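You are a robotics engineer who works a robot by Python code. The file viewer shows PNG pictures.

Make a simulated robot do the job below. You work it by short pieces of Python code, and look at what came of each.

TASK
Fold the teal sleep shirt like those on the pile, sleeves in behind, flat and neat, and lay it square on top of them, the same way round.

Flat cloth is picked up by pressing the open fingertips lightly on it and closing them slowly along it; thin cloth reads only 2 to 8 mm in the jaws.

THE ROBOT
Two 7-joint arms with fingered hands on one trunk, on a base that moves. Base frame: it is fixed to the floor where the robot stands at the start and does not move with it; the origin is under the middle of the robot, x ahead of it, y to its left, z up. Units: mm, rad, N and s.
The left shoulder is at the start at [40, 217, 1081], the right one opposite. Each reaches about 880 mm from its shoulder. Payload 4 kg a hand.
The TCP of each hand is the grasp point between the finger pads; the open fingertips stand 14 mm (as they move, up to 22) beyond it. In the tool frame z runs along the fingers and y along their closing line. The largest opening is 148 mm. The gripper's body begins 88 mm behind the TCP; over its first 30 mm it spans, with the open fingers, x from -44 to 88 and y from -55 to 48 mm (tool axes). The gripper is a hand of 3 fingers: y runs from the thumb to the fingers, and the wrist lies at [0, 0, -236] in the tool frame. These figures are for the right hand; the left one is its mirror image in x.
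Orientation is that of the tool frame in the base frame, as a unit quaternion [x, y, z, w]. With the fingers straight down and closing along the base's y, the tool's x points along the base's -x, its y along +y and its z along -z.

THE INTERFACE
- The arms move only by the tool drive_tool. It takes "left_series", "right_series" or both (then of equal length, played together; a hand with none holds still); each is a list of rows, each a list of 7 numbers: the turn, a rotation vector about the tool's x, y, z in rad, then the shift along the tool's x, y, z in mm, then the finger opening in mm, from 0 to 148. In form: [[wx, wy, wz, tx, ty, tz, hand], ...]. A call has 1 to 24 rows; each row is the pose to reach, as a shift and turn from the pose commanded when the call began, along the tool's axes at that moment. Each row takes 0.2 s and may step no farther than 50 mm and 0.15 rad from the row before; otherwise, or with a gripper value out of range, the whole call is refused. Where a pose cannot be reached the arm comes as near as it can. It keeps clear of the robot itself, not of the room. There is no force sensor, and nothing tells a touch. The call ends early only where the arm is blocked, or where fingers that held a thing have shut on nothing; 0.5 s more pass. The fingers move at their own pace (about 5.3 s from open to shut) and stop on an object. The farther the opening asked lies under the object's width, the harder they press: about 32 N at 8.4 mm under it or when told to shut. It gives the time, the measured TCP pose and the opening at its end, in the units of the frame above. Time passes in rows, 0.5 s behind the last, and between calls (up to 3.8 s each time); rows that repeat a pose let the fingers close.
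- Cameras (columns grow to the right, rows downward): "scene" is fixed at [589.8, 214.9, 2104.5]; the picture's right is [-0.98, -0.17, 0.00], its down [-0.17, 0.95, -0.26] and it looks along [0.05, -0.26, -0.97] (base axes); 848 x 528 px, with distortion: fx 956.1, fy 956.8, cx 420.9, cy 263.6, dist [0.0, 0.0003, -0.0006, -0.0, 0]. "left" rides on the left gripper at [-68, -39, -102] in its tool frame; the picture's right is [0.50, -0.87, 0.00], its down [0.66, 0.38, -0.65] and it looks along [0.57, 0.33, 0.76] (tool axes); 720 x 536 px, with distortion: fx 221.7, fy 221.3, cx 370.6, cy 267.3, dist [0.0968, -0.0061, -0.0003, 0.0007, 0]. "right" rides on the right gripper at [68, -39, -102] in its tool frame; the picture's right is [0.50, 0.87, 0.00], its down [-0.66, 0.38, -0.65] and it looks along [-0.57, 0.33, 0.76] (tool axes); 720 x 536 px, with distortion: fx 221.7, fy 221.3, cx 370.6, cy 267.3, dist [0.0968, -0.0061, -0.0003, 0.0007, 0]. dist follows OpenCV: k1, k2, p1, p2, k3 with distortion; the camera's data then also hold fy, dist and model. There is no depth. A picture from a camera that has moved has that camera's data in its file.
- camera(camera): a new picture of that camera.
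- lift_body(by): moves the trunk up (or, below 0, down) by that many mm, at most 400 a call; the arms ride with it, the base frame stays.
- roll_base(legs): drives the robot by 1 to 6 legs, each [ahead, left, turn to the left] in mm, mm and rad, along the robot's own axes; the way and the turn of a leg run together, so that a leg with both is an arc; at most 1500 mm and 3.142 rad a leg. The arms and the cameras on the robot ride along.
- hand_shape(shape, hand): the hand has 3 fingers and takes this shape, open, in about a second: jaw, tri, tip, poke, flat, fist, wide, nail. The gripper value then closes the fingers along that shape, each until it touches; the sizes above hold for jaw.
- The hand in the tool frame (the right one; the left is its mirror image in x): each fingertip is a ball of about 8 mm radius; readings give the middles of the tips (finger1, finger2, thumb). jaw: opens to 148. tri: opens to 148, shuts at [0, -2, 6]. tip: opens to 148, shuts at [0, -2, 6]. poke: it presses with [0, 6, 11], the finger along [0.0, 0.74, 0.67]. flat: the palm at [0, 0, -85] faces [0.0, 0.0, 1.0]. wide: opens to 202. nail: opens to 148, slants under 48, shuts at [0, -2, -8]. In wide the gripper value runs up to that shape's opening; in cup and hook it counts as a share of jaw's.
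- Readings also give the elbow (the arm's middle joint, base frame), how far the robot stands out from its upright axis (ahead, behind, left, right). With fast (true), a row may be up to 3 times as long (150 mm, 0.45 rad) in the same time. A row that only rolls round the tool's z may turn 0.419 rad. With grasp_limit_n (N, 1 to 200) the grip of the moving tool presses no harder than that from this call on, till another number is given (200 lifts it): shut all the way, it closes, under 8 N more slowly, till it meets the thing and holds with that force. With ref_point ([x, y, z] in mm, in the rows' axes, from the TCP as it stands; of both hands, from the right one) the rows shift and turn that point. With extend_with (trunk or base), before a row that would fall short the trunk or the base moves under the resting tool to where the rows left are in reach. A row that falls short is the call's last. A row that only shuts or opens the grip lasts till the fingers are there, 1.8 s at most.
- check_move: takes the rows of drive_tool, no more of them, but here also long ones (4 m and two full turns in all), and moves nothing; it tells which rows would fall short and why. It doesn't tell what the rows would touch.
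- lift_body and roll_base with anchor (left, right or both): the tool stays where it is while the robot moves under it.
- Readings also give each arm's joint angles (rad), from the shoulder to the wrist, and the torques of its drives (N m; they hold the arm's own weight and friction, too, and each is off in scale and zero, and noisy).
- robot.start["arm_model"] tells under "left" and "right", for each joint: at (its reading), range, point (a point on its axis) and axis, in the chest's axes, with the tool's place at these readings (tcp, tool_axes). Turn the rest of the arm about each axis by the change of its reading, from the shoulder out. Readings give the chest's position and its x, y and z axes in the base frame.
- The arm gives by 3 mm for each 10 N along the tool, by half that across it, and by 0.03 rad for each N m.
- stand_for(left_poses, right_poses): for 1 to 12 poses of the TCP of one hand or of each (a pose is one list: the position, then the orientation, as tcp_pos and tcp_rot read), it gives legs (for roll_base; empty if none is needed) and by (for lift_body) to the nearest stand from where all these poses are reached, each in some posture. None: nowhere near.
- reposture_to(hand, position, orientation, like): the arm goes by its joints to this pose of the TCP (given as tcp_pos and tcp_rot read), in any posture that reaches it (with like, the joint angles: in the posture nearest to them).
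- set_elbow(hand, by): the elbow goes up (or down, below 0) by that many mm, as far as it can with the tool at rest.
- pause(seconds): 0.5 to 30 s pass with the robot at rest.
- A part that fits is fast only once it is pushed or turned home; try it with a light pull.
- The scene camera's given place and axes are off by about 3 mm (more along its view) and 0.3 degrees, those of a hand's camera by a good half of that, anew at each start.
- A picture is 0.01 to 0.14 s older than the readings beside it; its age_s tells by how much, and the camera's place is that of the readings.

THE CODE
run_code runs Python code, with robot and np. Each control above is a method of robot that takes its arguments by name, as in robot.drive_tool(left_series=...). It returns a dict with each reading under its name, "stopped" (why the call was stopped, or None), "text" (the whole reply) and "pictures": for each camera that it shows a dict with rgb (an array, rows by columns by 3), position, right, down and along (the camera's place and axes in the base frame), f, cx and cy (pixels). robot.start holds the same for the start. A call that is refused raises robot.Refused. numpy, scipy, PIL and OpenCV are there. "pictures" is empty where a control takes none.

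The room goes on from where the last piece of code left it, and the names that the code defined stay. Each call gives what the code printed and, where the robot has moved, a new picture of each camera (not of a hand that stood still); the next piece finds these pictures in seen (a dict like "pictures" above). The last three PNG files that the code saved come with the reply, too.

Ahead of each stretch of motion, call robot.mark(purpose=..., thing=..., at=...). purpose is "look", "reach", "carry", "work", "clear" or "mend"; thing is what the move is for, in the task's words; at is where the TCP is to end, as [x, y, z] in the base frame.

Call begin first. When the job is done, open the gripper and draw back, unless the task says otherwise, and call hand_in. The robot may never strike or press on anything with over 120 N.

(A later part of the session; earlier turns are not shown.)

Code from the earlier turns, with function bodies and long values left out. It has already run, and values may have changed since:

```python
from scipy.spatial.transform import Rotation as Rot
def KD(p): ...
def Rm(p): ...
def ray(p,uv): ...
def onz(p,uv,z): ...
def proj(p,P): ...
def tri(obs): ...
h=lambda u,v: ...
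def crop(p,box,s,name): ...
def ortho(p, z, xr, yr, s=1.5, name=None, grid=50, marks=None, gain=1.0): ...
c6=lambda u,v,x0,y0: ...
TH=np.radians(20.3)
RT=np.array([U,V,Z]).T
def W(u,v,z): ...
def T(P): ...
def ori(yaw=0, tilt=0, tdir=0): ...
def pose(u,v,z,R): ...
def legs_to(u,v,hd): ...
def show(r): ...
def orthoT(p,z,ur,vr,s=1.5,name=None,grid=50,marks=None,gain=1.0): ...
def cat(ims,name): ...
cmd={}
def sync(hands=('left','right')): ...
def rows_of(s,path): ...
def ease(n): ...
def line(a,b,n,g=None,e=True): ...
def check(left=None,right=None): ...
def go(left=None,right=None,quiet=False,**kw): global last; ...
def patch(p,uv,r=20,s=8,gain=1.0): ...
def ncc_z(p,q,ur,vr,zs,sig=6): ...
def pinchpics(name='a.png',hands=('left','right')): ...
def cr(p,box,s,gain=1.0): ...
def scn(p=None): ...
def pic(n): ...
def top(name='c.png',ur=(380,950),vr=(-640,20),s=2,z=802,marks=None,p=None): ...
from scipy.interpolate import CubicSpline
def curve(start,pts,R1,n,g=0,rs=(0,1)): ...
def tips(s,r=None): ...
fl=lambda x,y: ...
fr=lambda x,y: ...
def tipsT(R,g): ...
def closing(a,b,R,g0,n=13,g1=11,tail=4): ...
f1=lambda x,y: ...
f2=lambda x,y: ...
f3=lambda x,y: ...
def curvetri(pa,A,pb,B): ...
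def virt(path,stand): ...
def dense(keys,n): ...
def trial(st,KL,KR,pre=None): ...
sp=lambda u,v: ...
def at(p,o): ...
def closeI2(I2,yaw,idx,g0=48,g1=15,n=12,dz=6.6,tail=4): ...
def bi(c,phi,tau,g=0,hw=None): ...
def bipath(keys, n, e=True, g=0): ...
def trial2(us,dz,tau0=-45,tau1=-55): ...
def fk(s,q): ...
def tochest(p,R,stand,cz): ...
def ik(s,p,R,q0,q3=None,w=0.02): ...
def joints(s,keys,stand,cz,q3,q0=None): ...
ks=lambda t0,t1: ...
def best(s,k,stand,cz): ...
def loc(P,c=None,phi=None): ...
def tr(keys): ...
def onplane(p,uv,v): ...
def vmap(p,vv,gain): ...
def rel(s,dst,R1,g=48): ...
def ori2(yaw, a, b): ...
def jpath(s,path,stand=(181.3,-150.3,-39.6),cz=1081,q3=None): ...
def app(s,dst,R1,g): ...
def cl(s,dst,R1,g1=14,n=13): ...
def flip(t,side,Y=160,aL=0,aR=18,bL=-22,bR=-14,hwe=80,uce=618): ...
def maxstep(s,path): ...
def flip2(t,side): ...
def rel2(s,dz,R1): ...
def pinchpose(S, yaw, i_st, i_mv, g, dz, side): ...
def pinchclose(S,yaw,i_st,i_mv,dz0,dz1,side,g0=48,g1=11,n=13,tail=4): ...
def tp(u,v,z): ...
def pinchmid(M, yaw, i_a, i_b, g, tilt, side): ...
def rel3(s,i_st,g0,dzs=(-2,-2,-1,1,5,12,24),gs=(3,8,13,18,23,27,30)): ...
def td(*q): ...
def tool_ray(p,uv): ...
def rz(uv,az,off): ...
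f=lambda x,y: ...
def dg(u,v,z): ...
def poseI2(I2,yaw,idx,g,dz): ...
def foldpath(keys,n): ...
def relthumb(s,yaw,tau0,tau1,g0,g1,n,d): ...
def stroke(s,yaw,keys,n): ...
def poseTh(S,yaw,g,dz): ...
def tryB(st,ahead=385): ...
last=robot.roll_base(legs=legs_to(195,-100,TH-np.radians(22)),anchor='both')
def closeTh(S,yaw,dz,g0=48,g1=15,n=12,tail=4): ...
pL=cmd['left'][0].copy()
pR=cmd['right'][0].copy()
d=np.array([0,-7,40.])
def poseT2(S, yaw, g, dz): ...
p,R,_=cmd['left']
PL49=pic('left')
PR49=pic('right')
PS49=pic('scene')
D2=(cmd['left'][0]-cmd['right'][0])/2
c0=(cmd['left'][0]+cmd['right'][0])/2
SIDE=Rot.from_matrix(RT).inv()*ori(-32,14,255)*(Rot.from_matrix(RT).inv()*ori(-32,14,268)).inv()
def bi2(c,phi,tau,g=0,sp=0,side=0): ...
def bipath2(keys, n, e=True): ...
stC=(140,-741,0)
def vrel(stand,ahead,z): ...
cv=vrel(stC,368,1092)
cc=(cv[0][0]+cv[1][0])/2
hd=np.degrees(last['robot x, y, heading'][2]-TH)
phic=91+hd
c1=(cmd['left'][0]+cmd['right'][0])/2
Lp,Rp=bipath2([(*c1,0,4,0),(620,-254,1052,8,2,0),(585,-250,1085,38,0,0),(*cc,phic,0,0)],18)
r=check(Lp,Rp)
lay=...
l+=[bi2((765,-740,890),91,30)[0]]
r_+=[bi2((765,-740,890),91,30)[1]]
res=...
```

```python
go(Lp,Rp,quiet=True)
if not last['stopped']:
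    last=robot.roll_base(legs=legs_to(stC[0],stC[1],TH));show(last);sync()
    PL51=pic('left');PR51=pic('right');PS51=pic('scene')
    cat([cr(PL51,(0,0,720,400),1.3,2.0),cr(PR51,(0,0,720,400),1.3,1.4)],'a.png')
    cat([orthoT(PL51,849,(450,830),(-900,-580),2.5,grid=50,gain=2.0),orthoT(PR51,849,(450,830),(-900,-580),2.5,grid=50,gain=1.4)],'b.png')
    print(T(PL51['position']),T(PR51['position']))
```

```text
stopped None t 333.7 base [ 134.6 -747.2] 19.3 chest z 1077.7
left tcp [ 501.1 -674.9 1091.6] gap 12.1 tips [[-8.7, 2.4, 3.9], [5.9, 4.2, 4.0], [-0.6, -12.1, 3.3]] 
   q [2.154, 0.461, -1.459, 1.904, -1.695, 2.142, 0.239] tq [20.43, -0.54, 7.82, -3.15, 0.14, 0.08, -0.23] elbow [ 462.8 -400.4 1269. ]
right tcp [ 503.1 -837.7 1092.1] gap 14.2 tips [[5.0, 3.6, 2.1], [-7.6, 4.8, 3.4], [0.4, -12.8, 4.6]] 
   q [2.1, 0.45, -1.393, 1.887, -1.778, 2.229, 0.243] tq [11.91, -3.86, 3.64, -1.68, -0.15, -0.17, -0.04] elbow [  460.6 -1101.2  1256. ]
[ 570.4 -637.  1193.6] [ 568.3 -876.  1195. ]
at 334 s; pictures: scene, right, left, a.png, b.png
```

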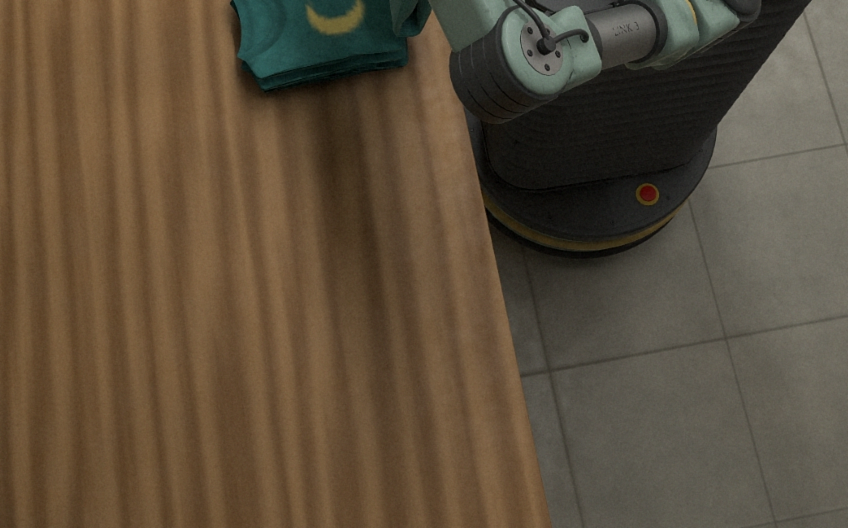

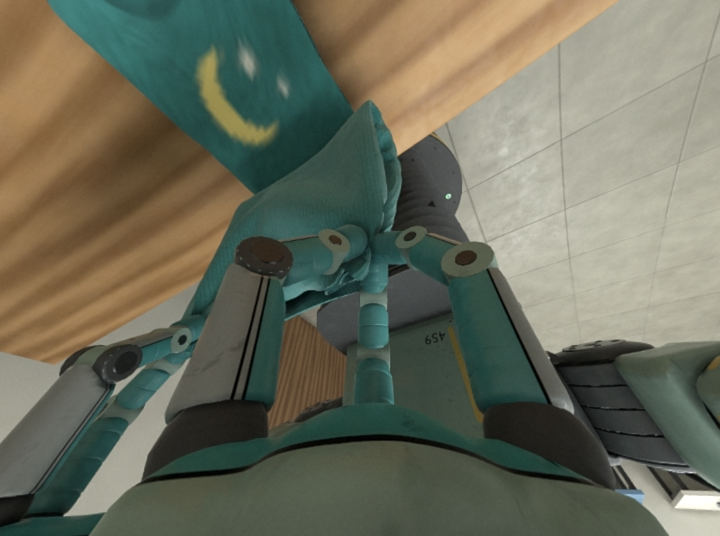

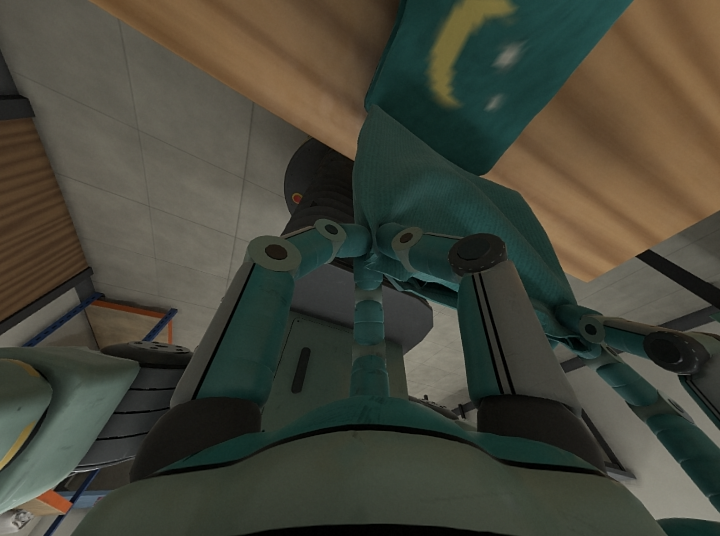

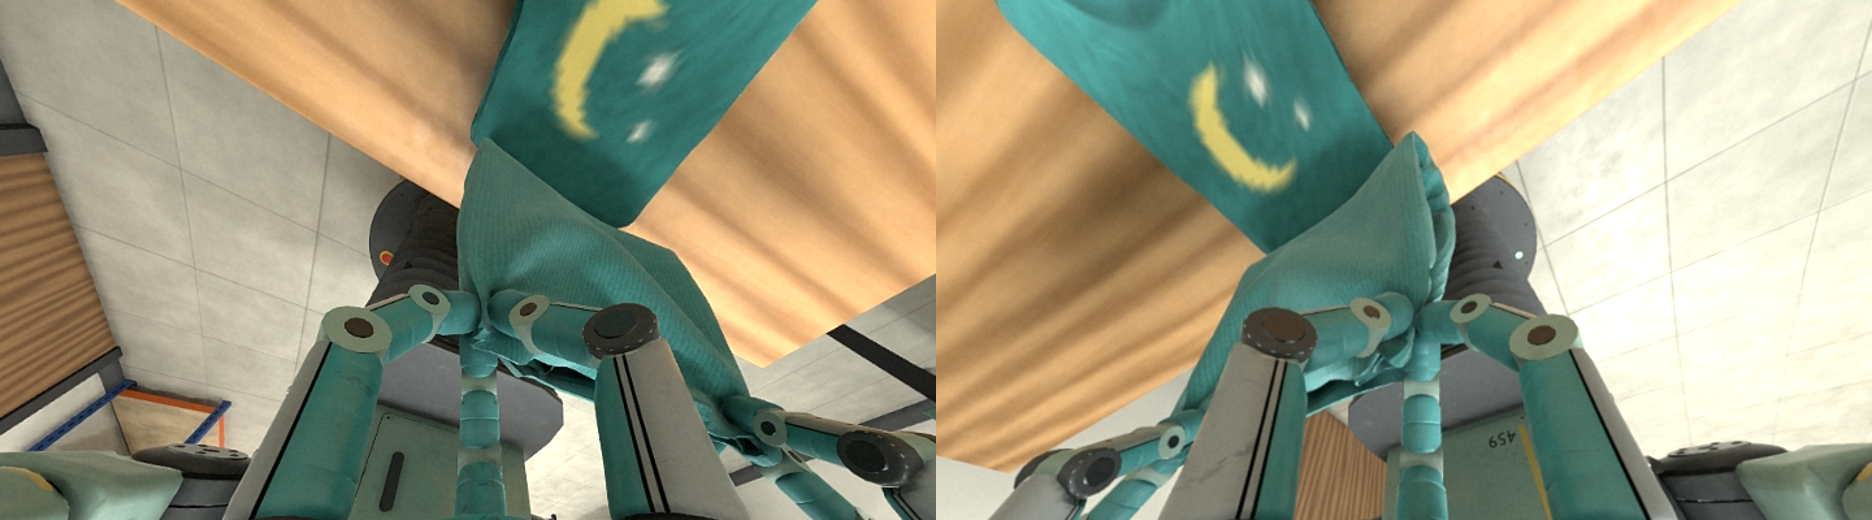

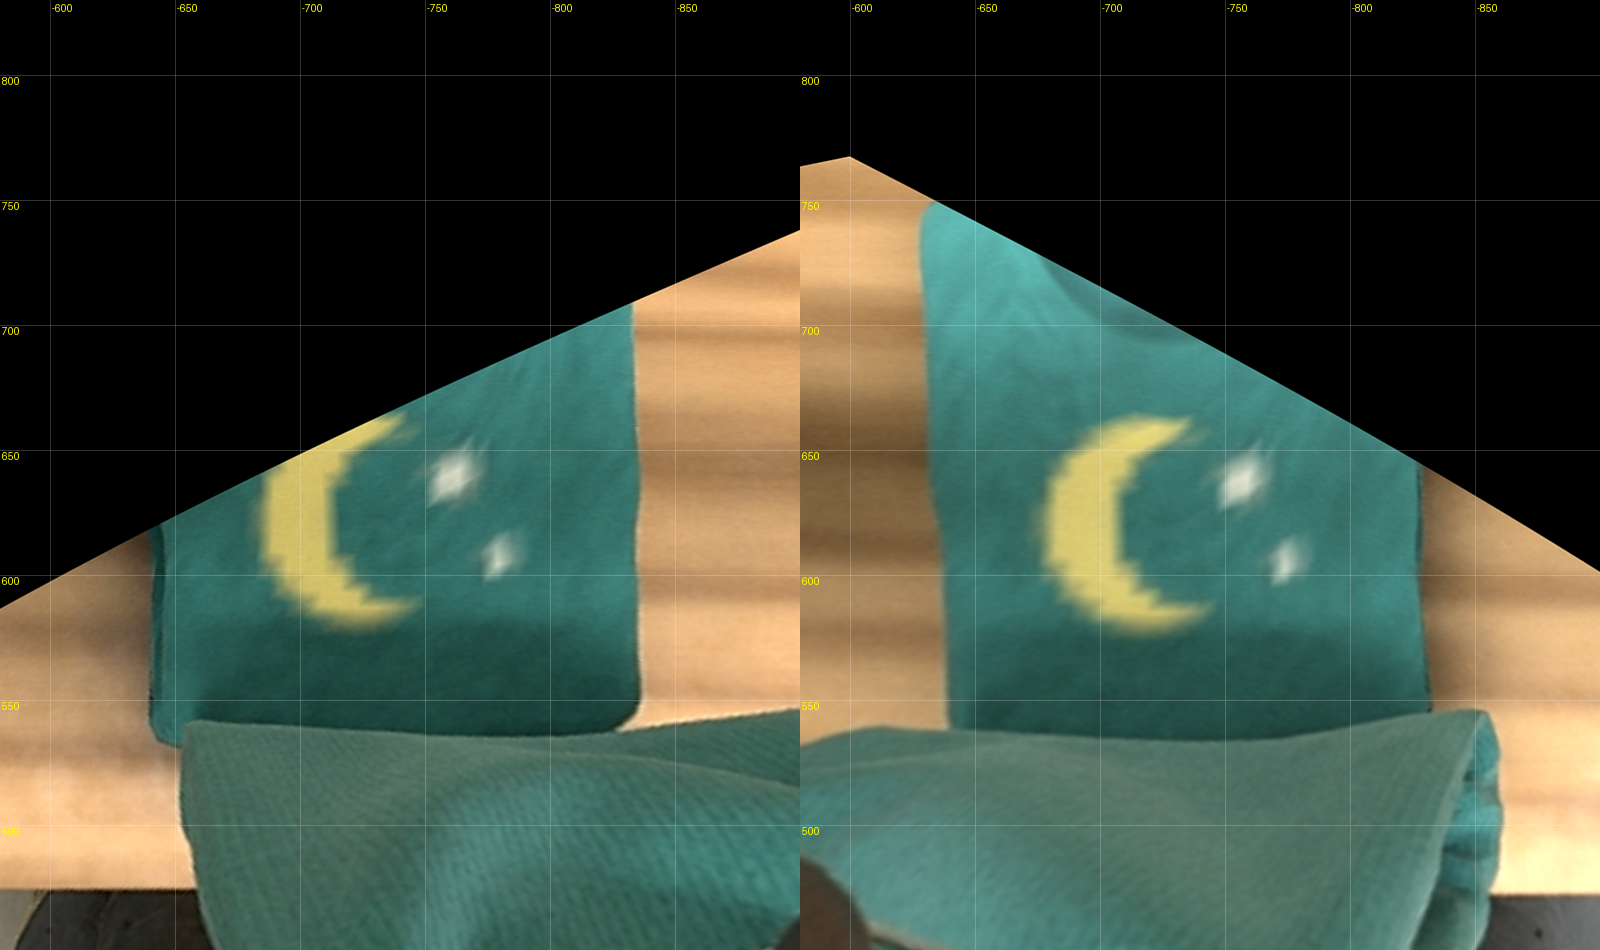

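```python
for n,a,b in [('left-bottom',(376,105),(241,204)),('right-bottom',(519,192),(370,100)),('star1',(508,56),(247,61)),('star2',(493,103),(284,88))]:
    X,e=tri([(PL51,a),(PR51,b)]);print(n,T(X).round(1),e)
cat([cr(PL51,(330,60,600,330),3.3,2.4),cr(PR51,(170,60,440,330),3.3,1.5)],'a.png')
cr(PS51,(340,0,480,90),8,2.2).save('b.png')
print(cmd['left'][0],cmd['right'][0])
```

```text
left-bottom [ 545.8 -654.7  906.1] [1.6, 1.6]
right-bottom [ 549.7 -861.1  904.7] [2.3, 2.3]
star1 [ 637.8 -762.2  856.6] [0.7, 0.7]
star2 [ 604.7 -779.6  856.5] [1.4, 1.4]
[ 501.1 -674.9 1091.6] [ 503.1 -837.7 1092.1]
at 334 s; pictures: a.png, b.png
```

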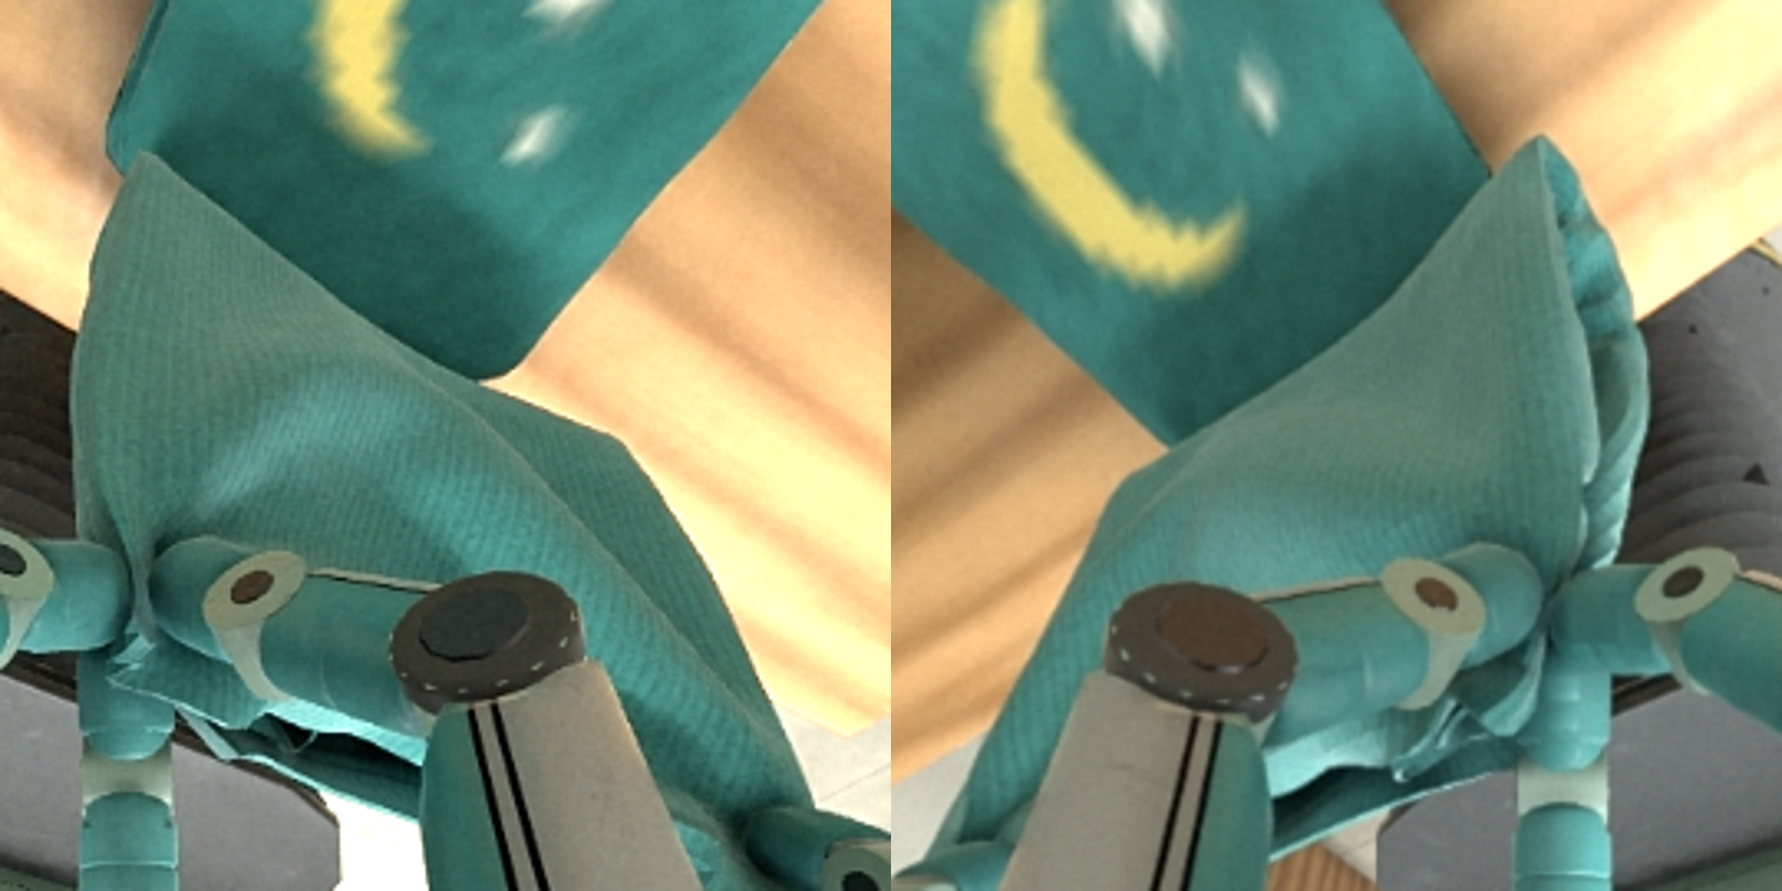

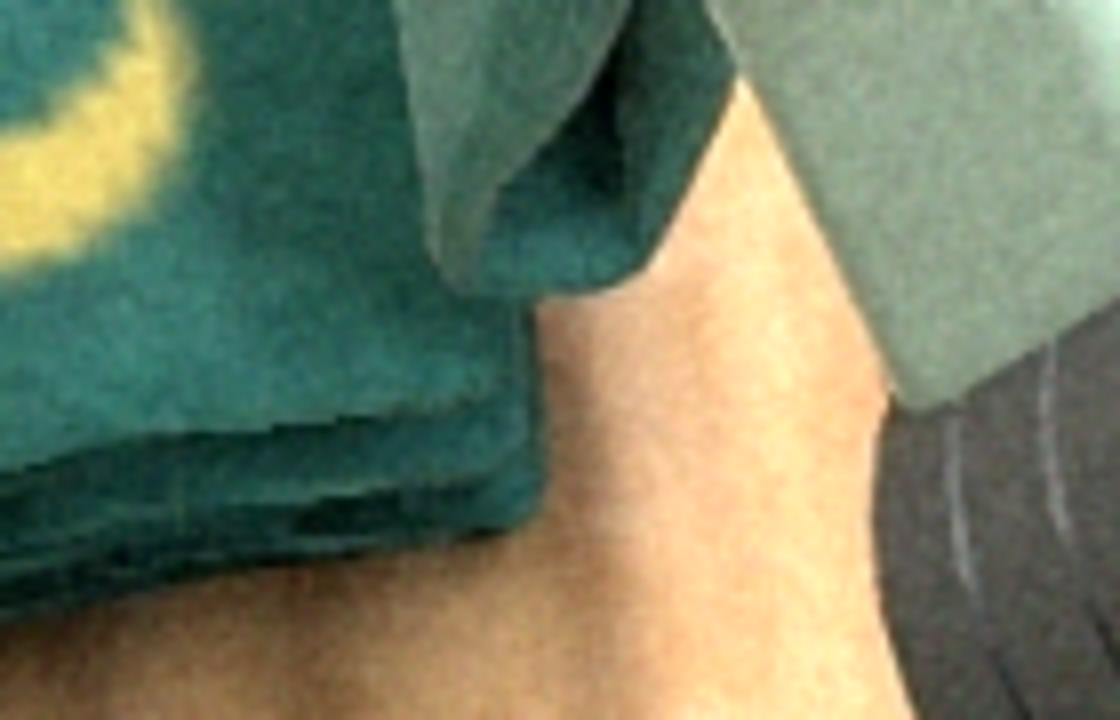

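```python
for s in cmd:cmd[s]=(cmd[s][0],cmd[s][1],0)
c2=(cmd['left'][0]+cmd['right'][0])/2
lay=[(*c2,90.2,0,0),(495,-743,1072,91,0,0),(506,-738.5,1051,91.3,0,0),(560,-738,1028,91.3,0,0),(608,-737,995,91.3,0,0),(658,-735.5,948,91.3,0,0),(694,-734.5,912,91.3,1,0)]
Lp,Rp=bipath2(lay,24)
print(maxstep('left',Lp),maxstep('right',Rp),[(np.round((a[0]+b[0])/2)).tolist() for a,b in zip(Lp[::2],Rp[::2])])
r=check(Lp,Rp)
if 'every row' in r['text']:
    go(Lp,Rp)
    PL52=pic('left');PR52=pic('right');PS52=pic('scene')
    cat([cr(PL52,(150,0,720,400),1.6,2.0),cr(PR52,(0,0,570,400),1.6,1.4)],'a.png')
    top('c.png',ur=(470,810),vr=(-800,-560),s=3.4,z=860,p=PS52)
```

```text
(np.float64(15.9), 0.008) (np.float64(15.9), 0.006) [[500.0, -753.0, 1088.0], [495.0, -745.0, 1076.0], [501.0, -739.0, 1057.0], [521.0, -738.0, 1041.0], [549.0, -738.0, 1032.0], [577.0, -738.0, 1019.0], [602.0, -737.0, 1000.0], [625.0, -736.0, 979.0], [646.0, -736.0, 959.0], [665.0, -735.0, 941.0], [680.0, -735.0, 927.0], [690.0, -735.0, 916.0]]
every row is in reach
left fingertips at the last pose, as now bent (base frame): [[873.0, -362.0, 908.0], [869.0, -375.0, 908.0], [886.0, -373.0, 908.0]]
right fingertips at the last pose, as now bent (base frame): [[937.0, -528.0, 910.0], [927.0, -521.0, 909.0], [945.0, -512.0, 909.0]]
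stopped None t 340.2 base [ 134.5 -746.6] 19.3 chest z 1077.7
left tcp [ 691.5 -650.7  911.7] gap 12.1 tips [[-7.8, 3.9, 3.3], [5.9, 4.2, 4.0], [-0.6, -12.1, 3.3]] 
   q [1.805, 0.4, -1.726, 1.463, -1.944, 1.834, -0.054] tq [27.06, -0.11, 9.47, -0.98, -0.07, -0.14, -0.21] elbow [ 519.1 -421.3 1155. ]
right tcp [ 696.  -813.7  912.4] gap 14.2 tips [[5.0, 3.6, 2.1], [-7.6, 4.8, 3.4], [0.4, -12.8, 4.6]] 
   q [1.772, 0.271, -1.677, 1.347, -1.998, 1.897, -0.073] tq [15.49, -2.14, 4.11, 0.01, -0.29, -0.28, -0.04] elbow [  522.1 -1038.6  1148. ]
left meas-cmd [ 0.1  2.1 -0.3] rot err 0.006
right meas-cmd [-0.6  2.5  0.4] rot err 0.008
at 340 s; pictures: scene, right, left, a.png, c.png
```

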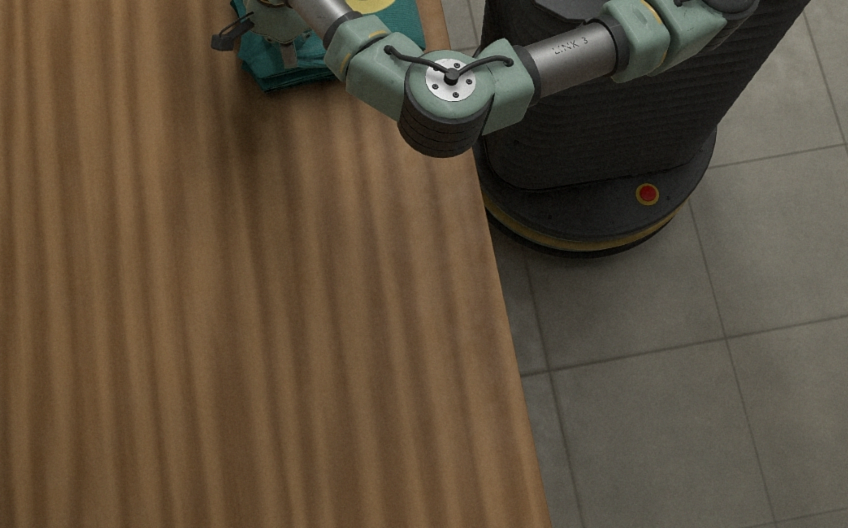

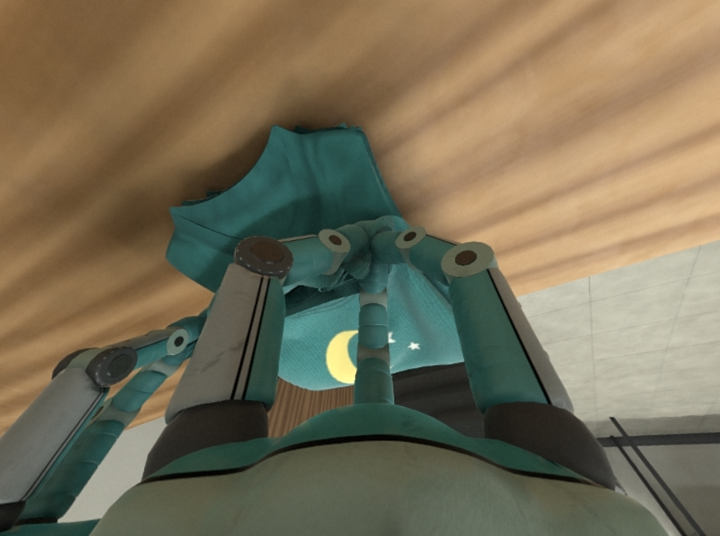

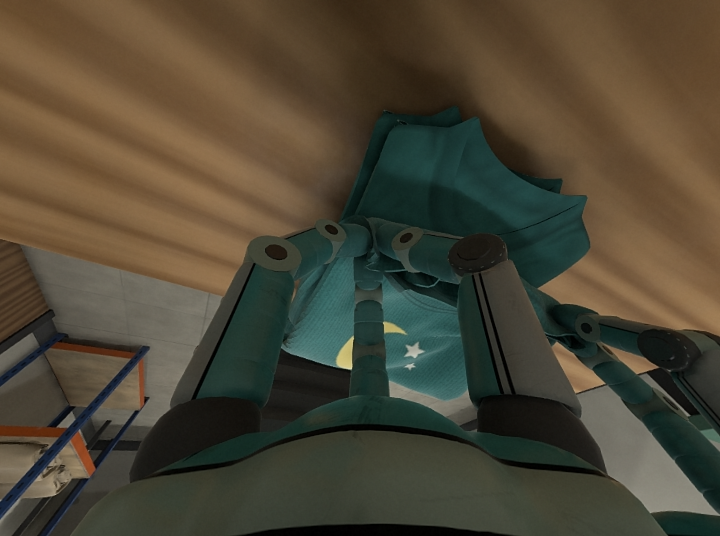

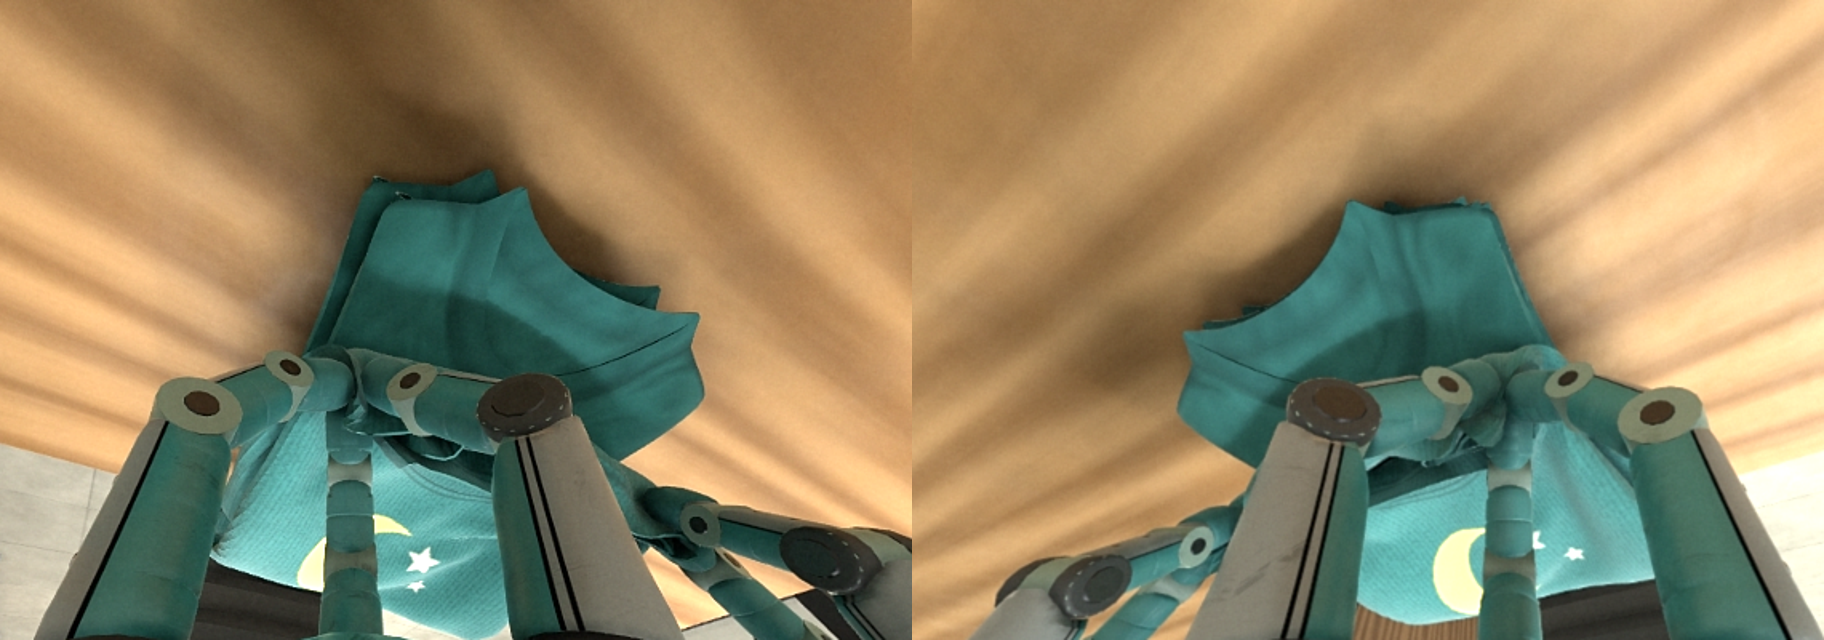

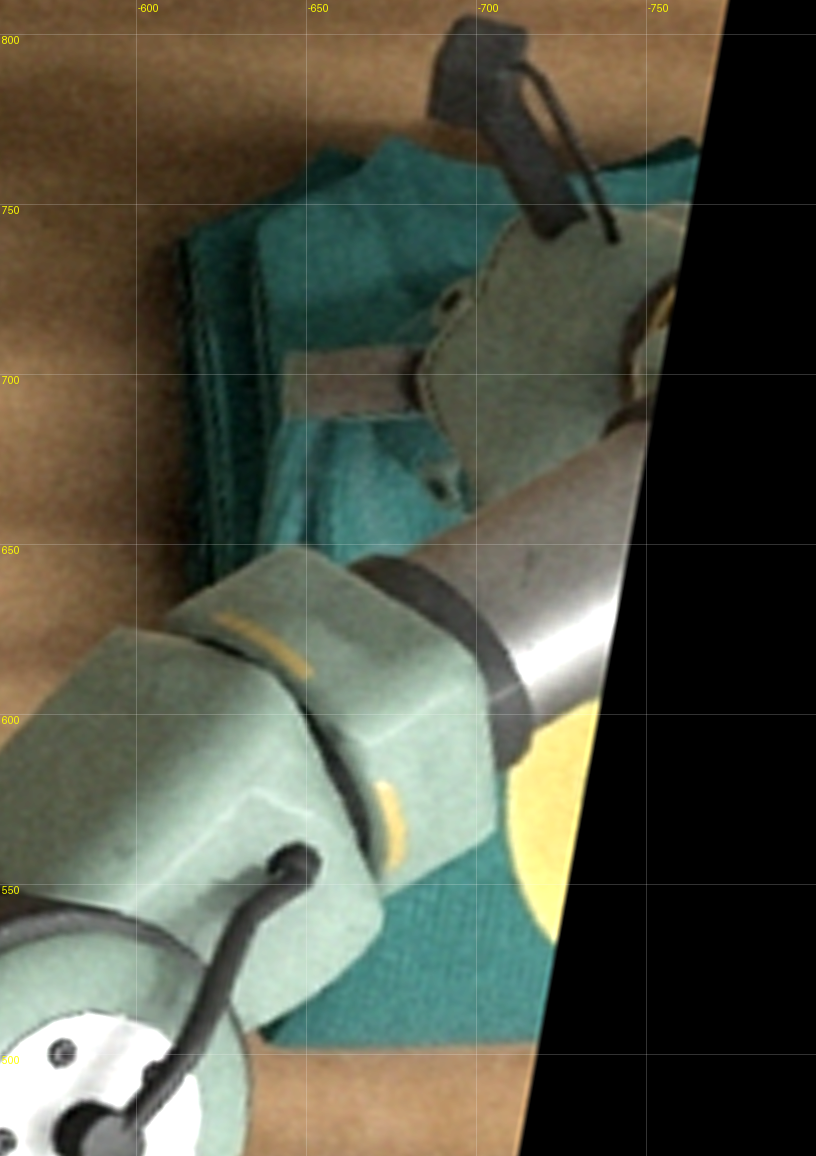

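```python
for n,a,b in [('pile tip L',(477,117),(170,207.5)),('pile tip R',(586.5,196),(274.5,126)),('star big',(413,350.5),(390,338)),('star small',(409.5,366),(414,345.5))]:
    X,e=tri([(PL52,a),(PR52,b)]);print(n,T(X).round(1),e)
cat([orthoT(PL52,852,(640,810),(-860,-600),3.4,grid=20,gain=2.0),orthoT(PR52,852,(640,810),(-860,-600),3.4,grid=20,gain=1.4)],'b.png')
cat([orthoT(PL52,882,(470,720),(-860,-600),3.4,grid=20,gain=1.6),orthoT(PR52,882,(470,720),(-860,-600),3.4,grid=20,gain=1.2)],'a.png')
```

```text
pile tip L [ 770.5 -679.9  848.7] [1.1, 1.1]
pile tip R [ 771.3 -787.9  847.7] [1.3, 1.3]
star big [ 578.7 -767.1  885.4] [2.3, 2.3]
star small [ 551.4 -782.1  885.5] [0.8, 0.8]
at 340 s; pictures: b.png, a.png
```

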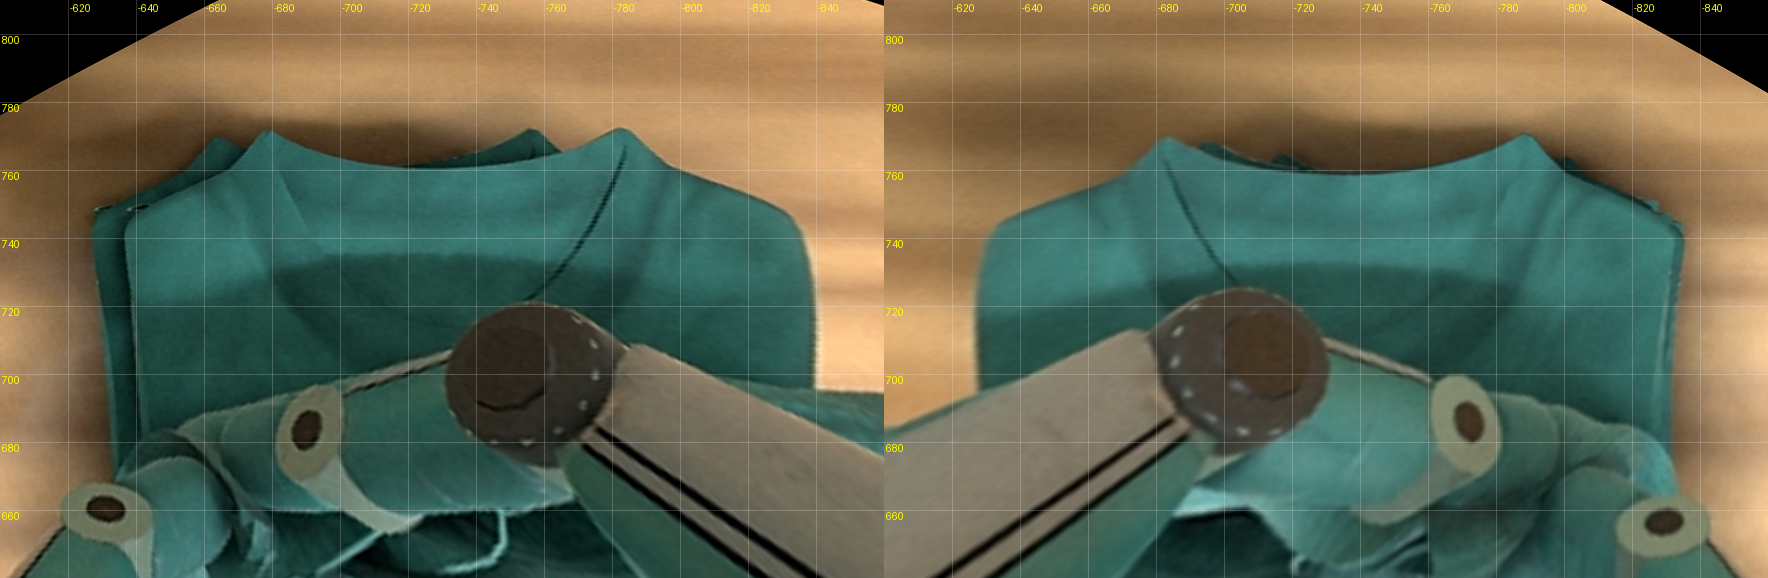

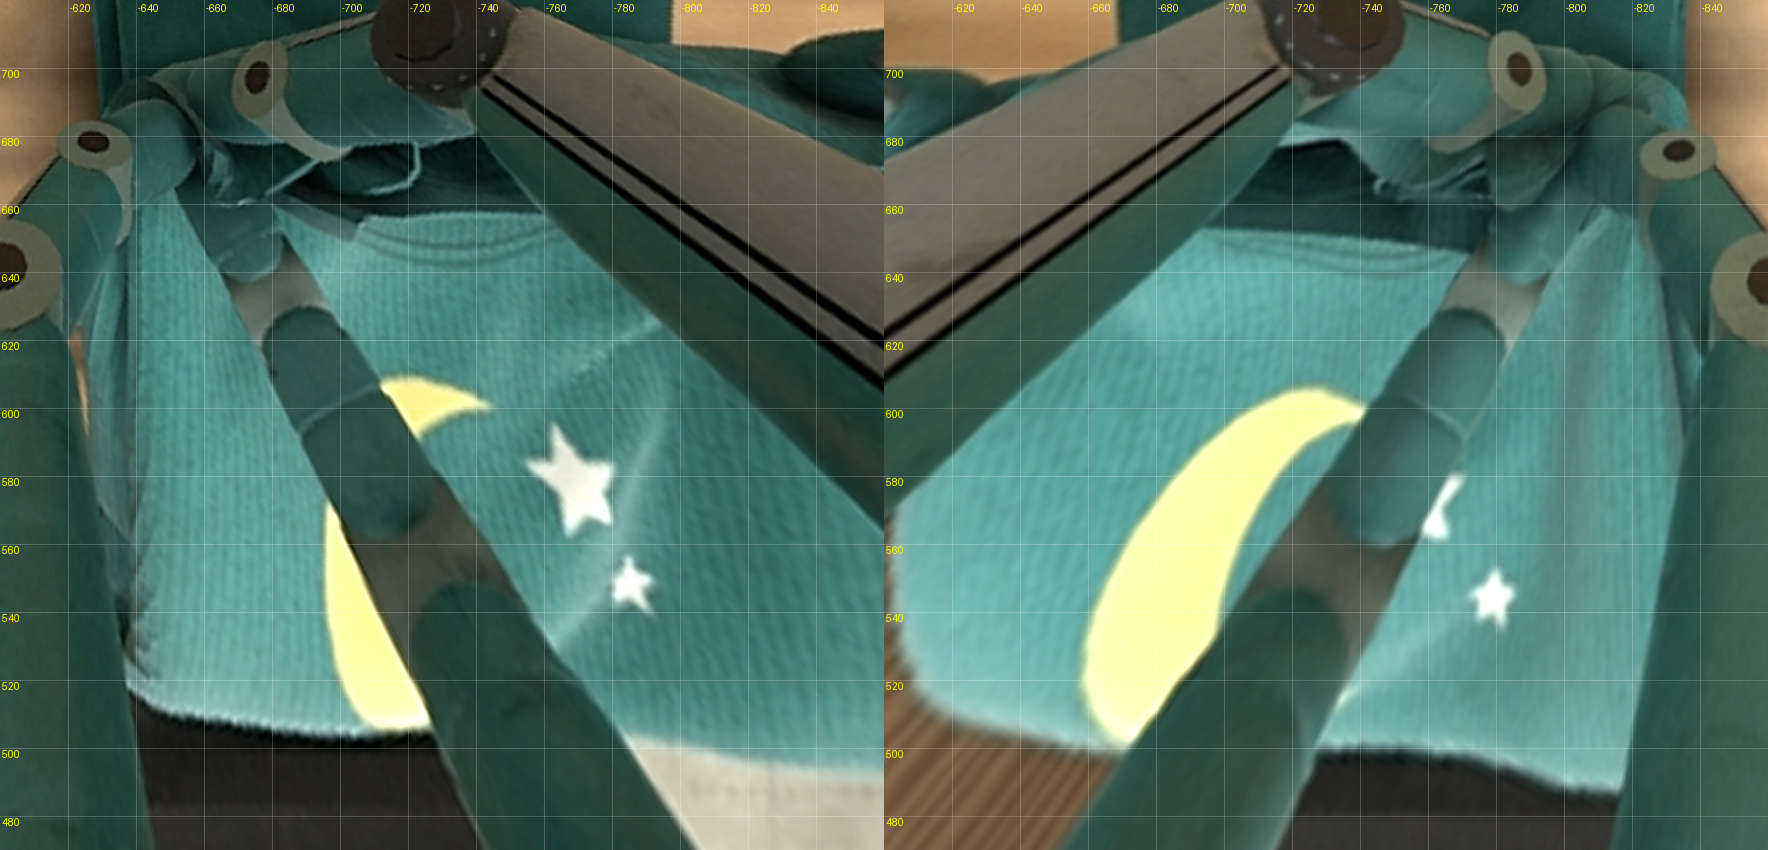

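```python
c3=(cmd['left'][0]+cmd['right'][0])/2
Lp,Rp=bipath2([(*c3,91.3,1,0),(713,-735.3,895,91.1,3,0),(730,-736,881,90.8,6,0)],9)
r=check(Lp,Rp)
if 'every row' in r['text']:
    go(Lp,Rp)
    PL53=pic('left');PR53=pic('right');PS53=pic('scene')
    cat([cr(PL53,(230,120,640,420),2.2,1.9),cr(PR53,(100,120,510,420),2.2,1.3)],'a.png')
    top('c.png',ur=(470,810),vr=(-800,-560),s=3.4,z=865,p=PS53)
    cat([orthoT(PL53,878,(480,800),(-860,-600),3.2,grid=20,gain=1.6),orthoT(PR53,878,(480,800),(-860,-600),3.2,grid=20,gain=1.2)],'b.png')
```

```text
every row is in reach
left fingertips at the last pose, as now bent (base frame): [[908.0, -351.0, 878.0], [904.0, -364.0, 876.0], [922.0, -361.0, 878.0]]
right fingertips at the last pose, as now bent (base frame): [[971.0, -517.0, 879.0], [962.0, -510.0, 878.0], [979.0, -501.0, 879.0]]
stopped None t 342.8 base [ 134.5 -746.6] 19.3 chest z 1077.8
left tcp [ 727.  -652.4  883.6] gap 12.2 tips [[-7.4, 4.2, 3.0], [6.0, 5.5, 3.3], [-0.1, -12.2, 4.7]] 
   q [1.745, 0.372, -1.738, 1.386, -2.011, 1.728, -0.058] tq [24.21, 0.12, 7.28, -1.39, -0.94, -0.76, -0.28] elbow [ 526.  -431.3 1135. ]
right tcp [ 730.2 -814.7  883.8] gap 13.7 tips [[4.8, 5.3, 2.0], [-7.6, 4.8, 3.4], [0.0, -13.4, 5.0]] 
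   q [1.714, 0.251, -1.688, 1.281, -2.065, 1.787, -0.054] tq [14.63, -2.8, 3.17, -0.53, -0.67, -0.52, -0.15] elbow [  527.1 -1030.9  1127. ]
left meas-cmd [-1.1  1.9  2.6] rot err 0.006
right meas-cmd [-1.7  3.   2.8] rot err 0.006
at 343 s; pictures: scene, right, left, a.png, c.png, b.png
```

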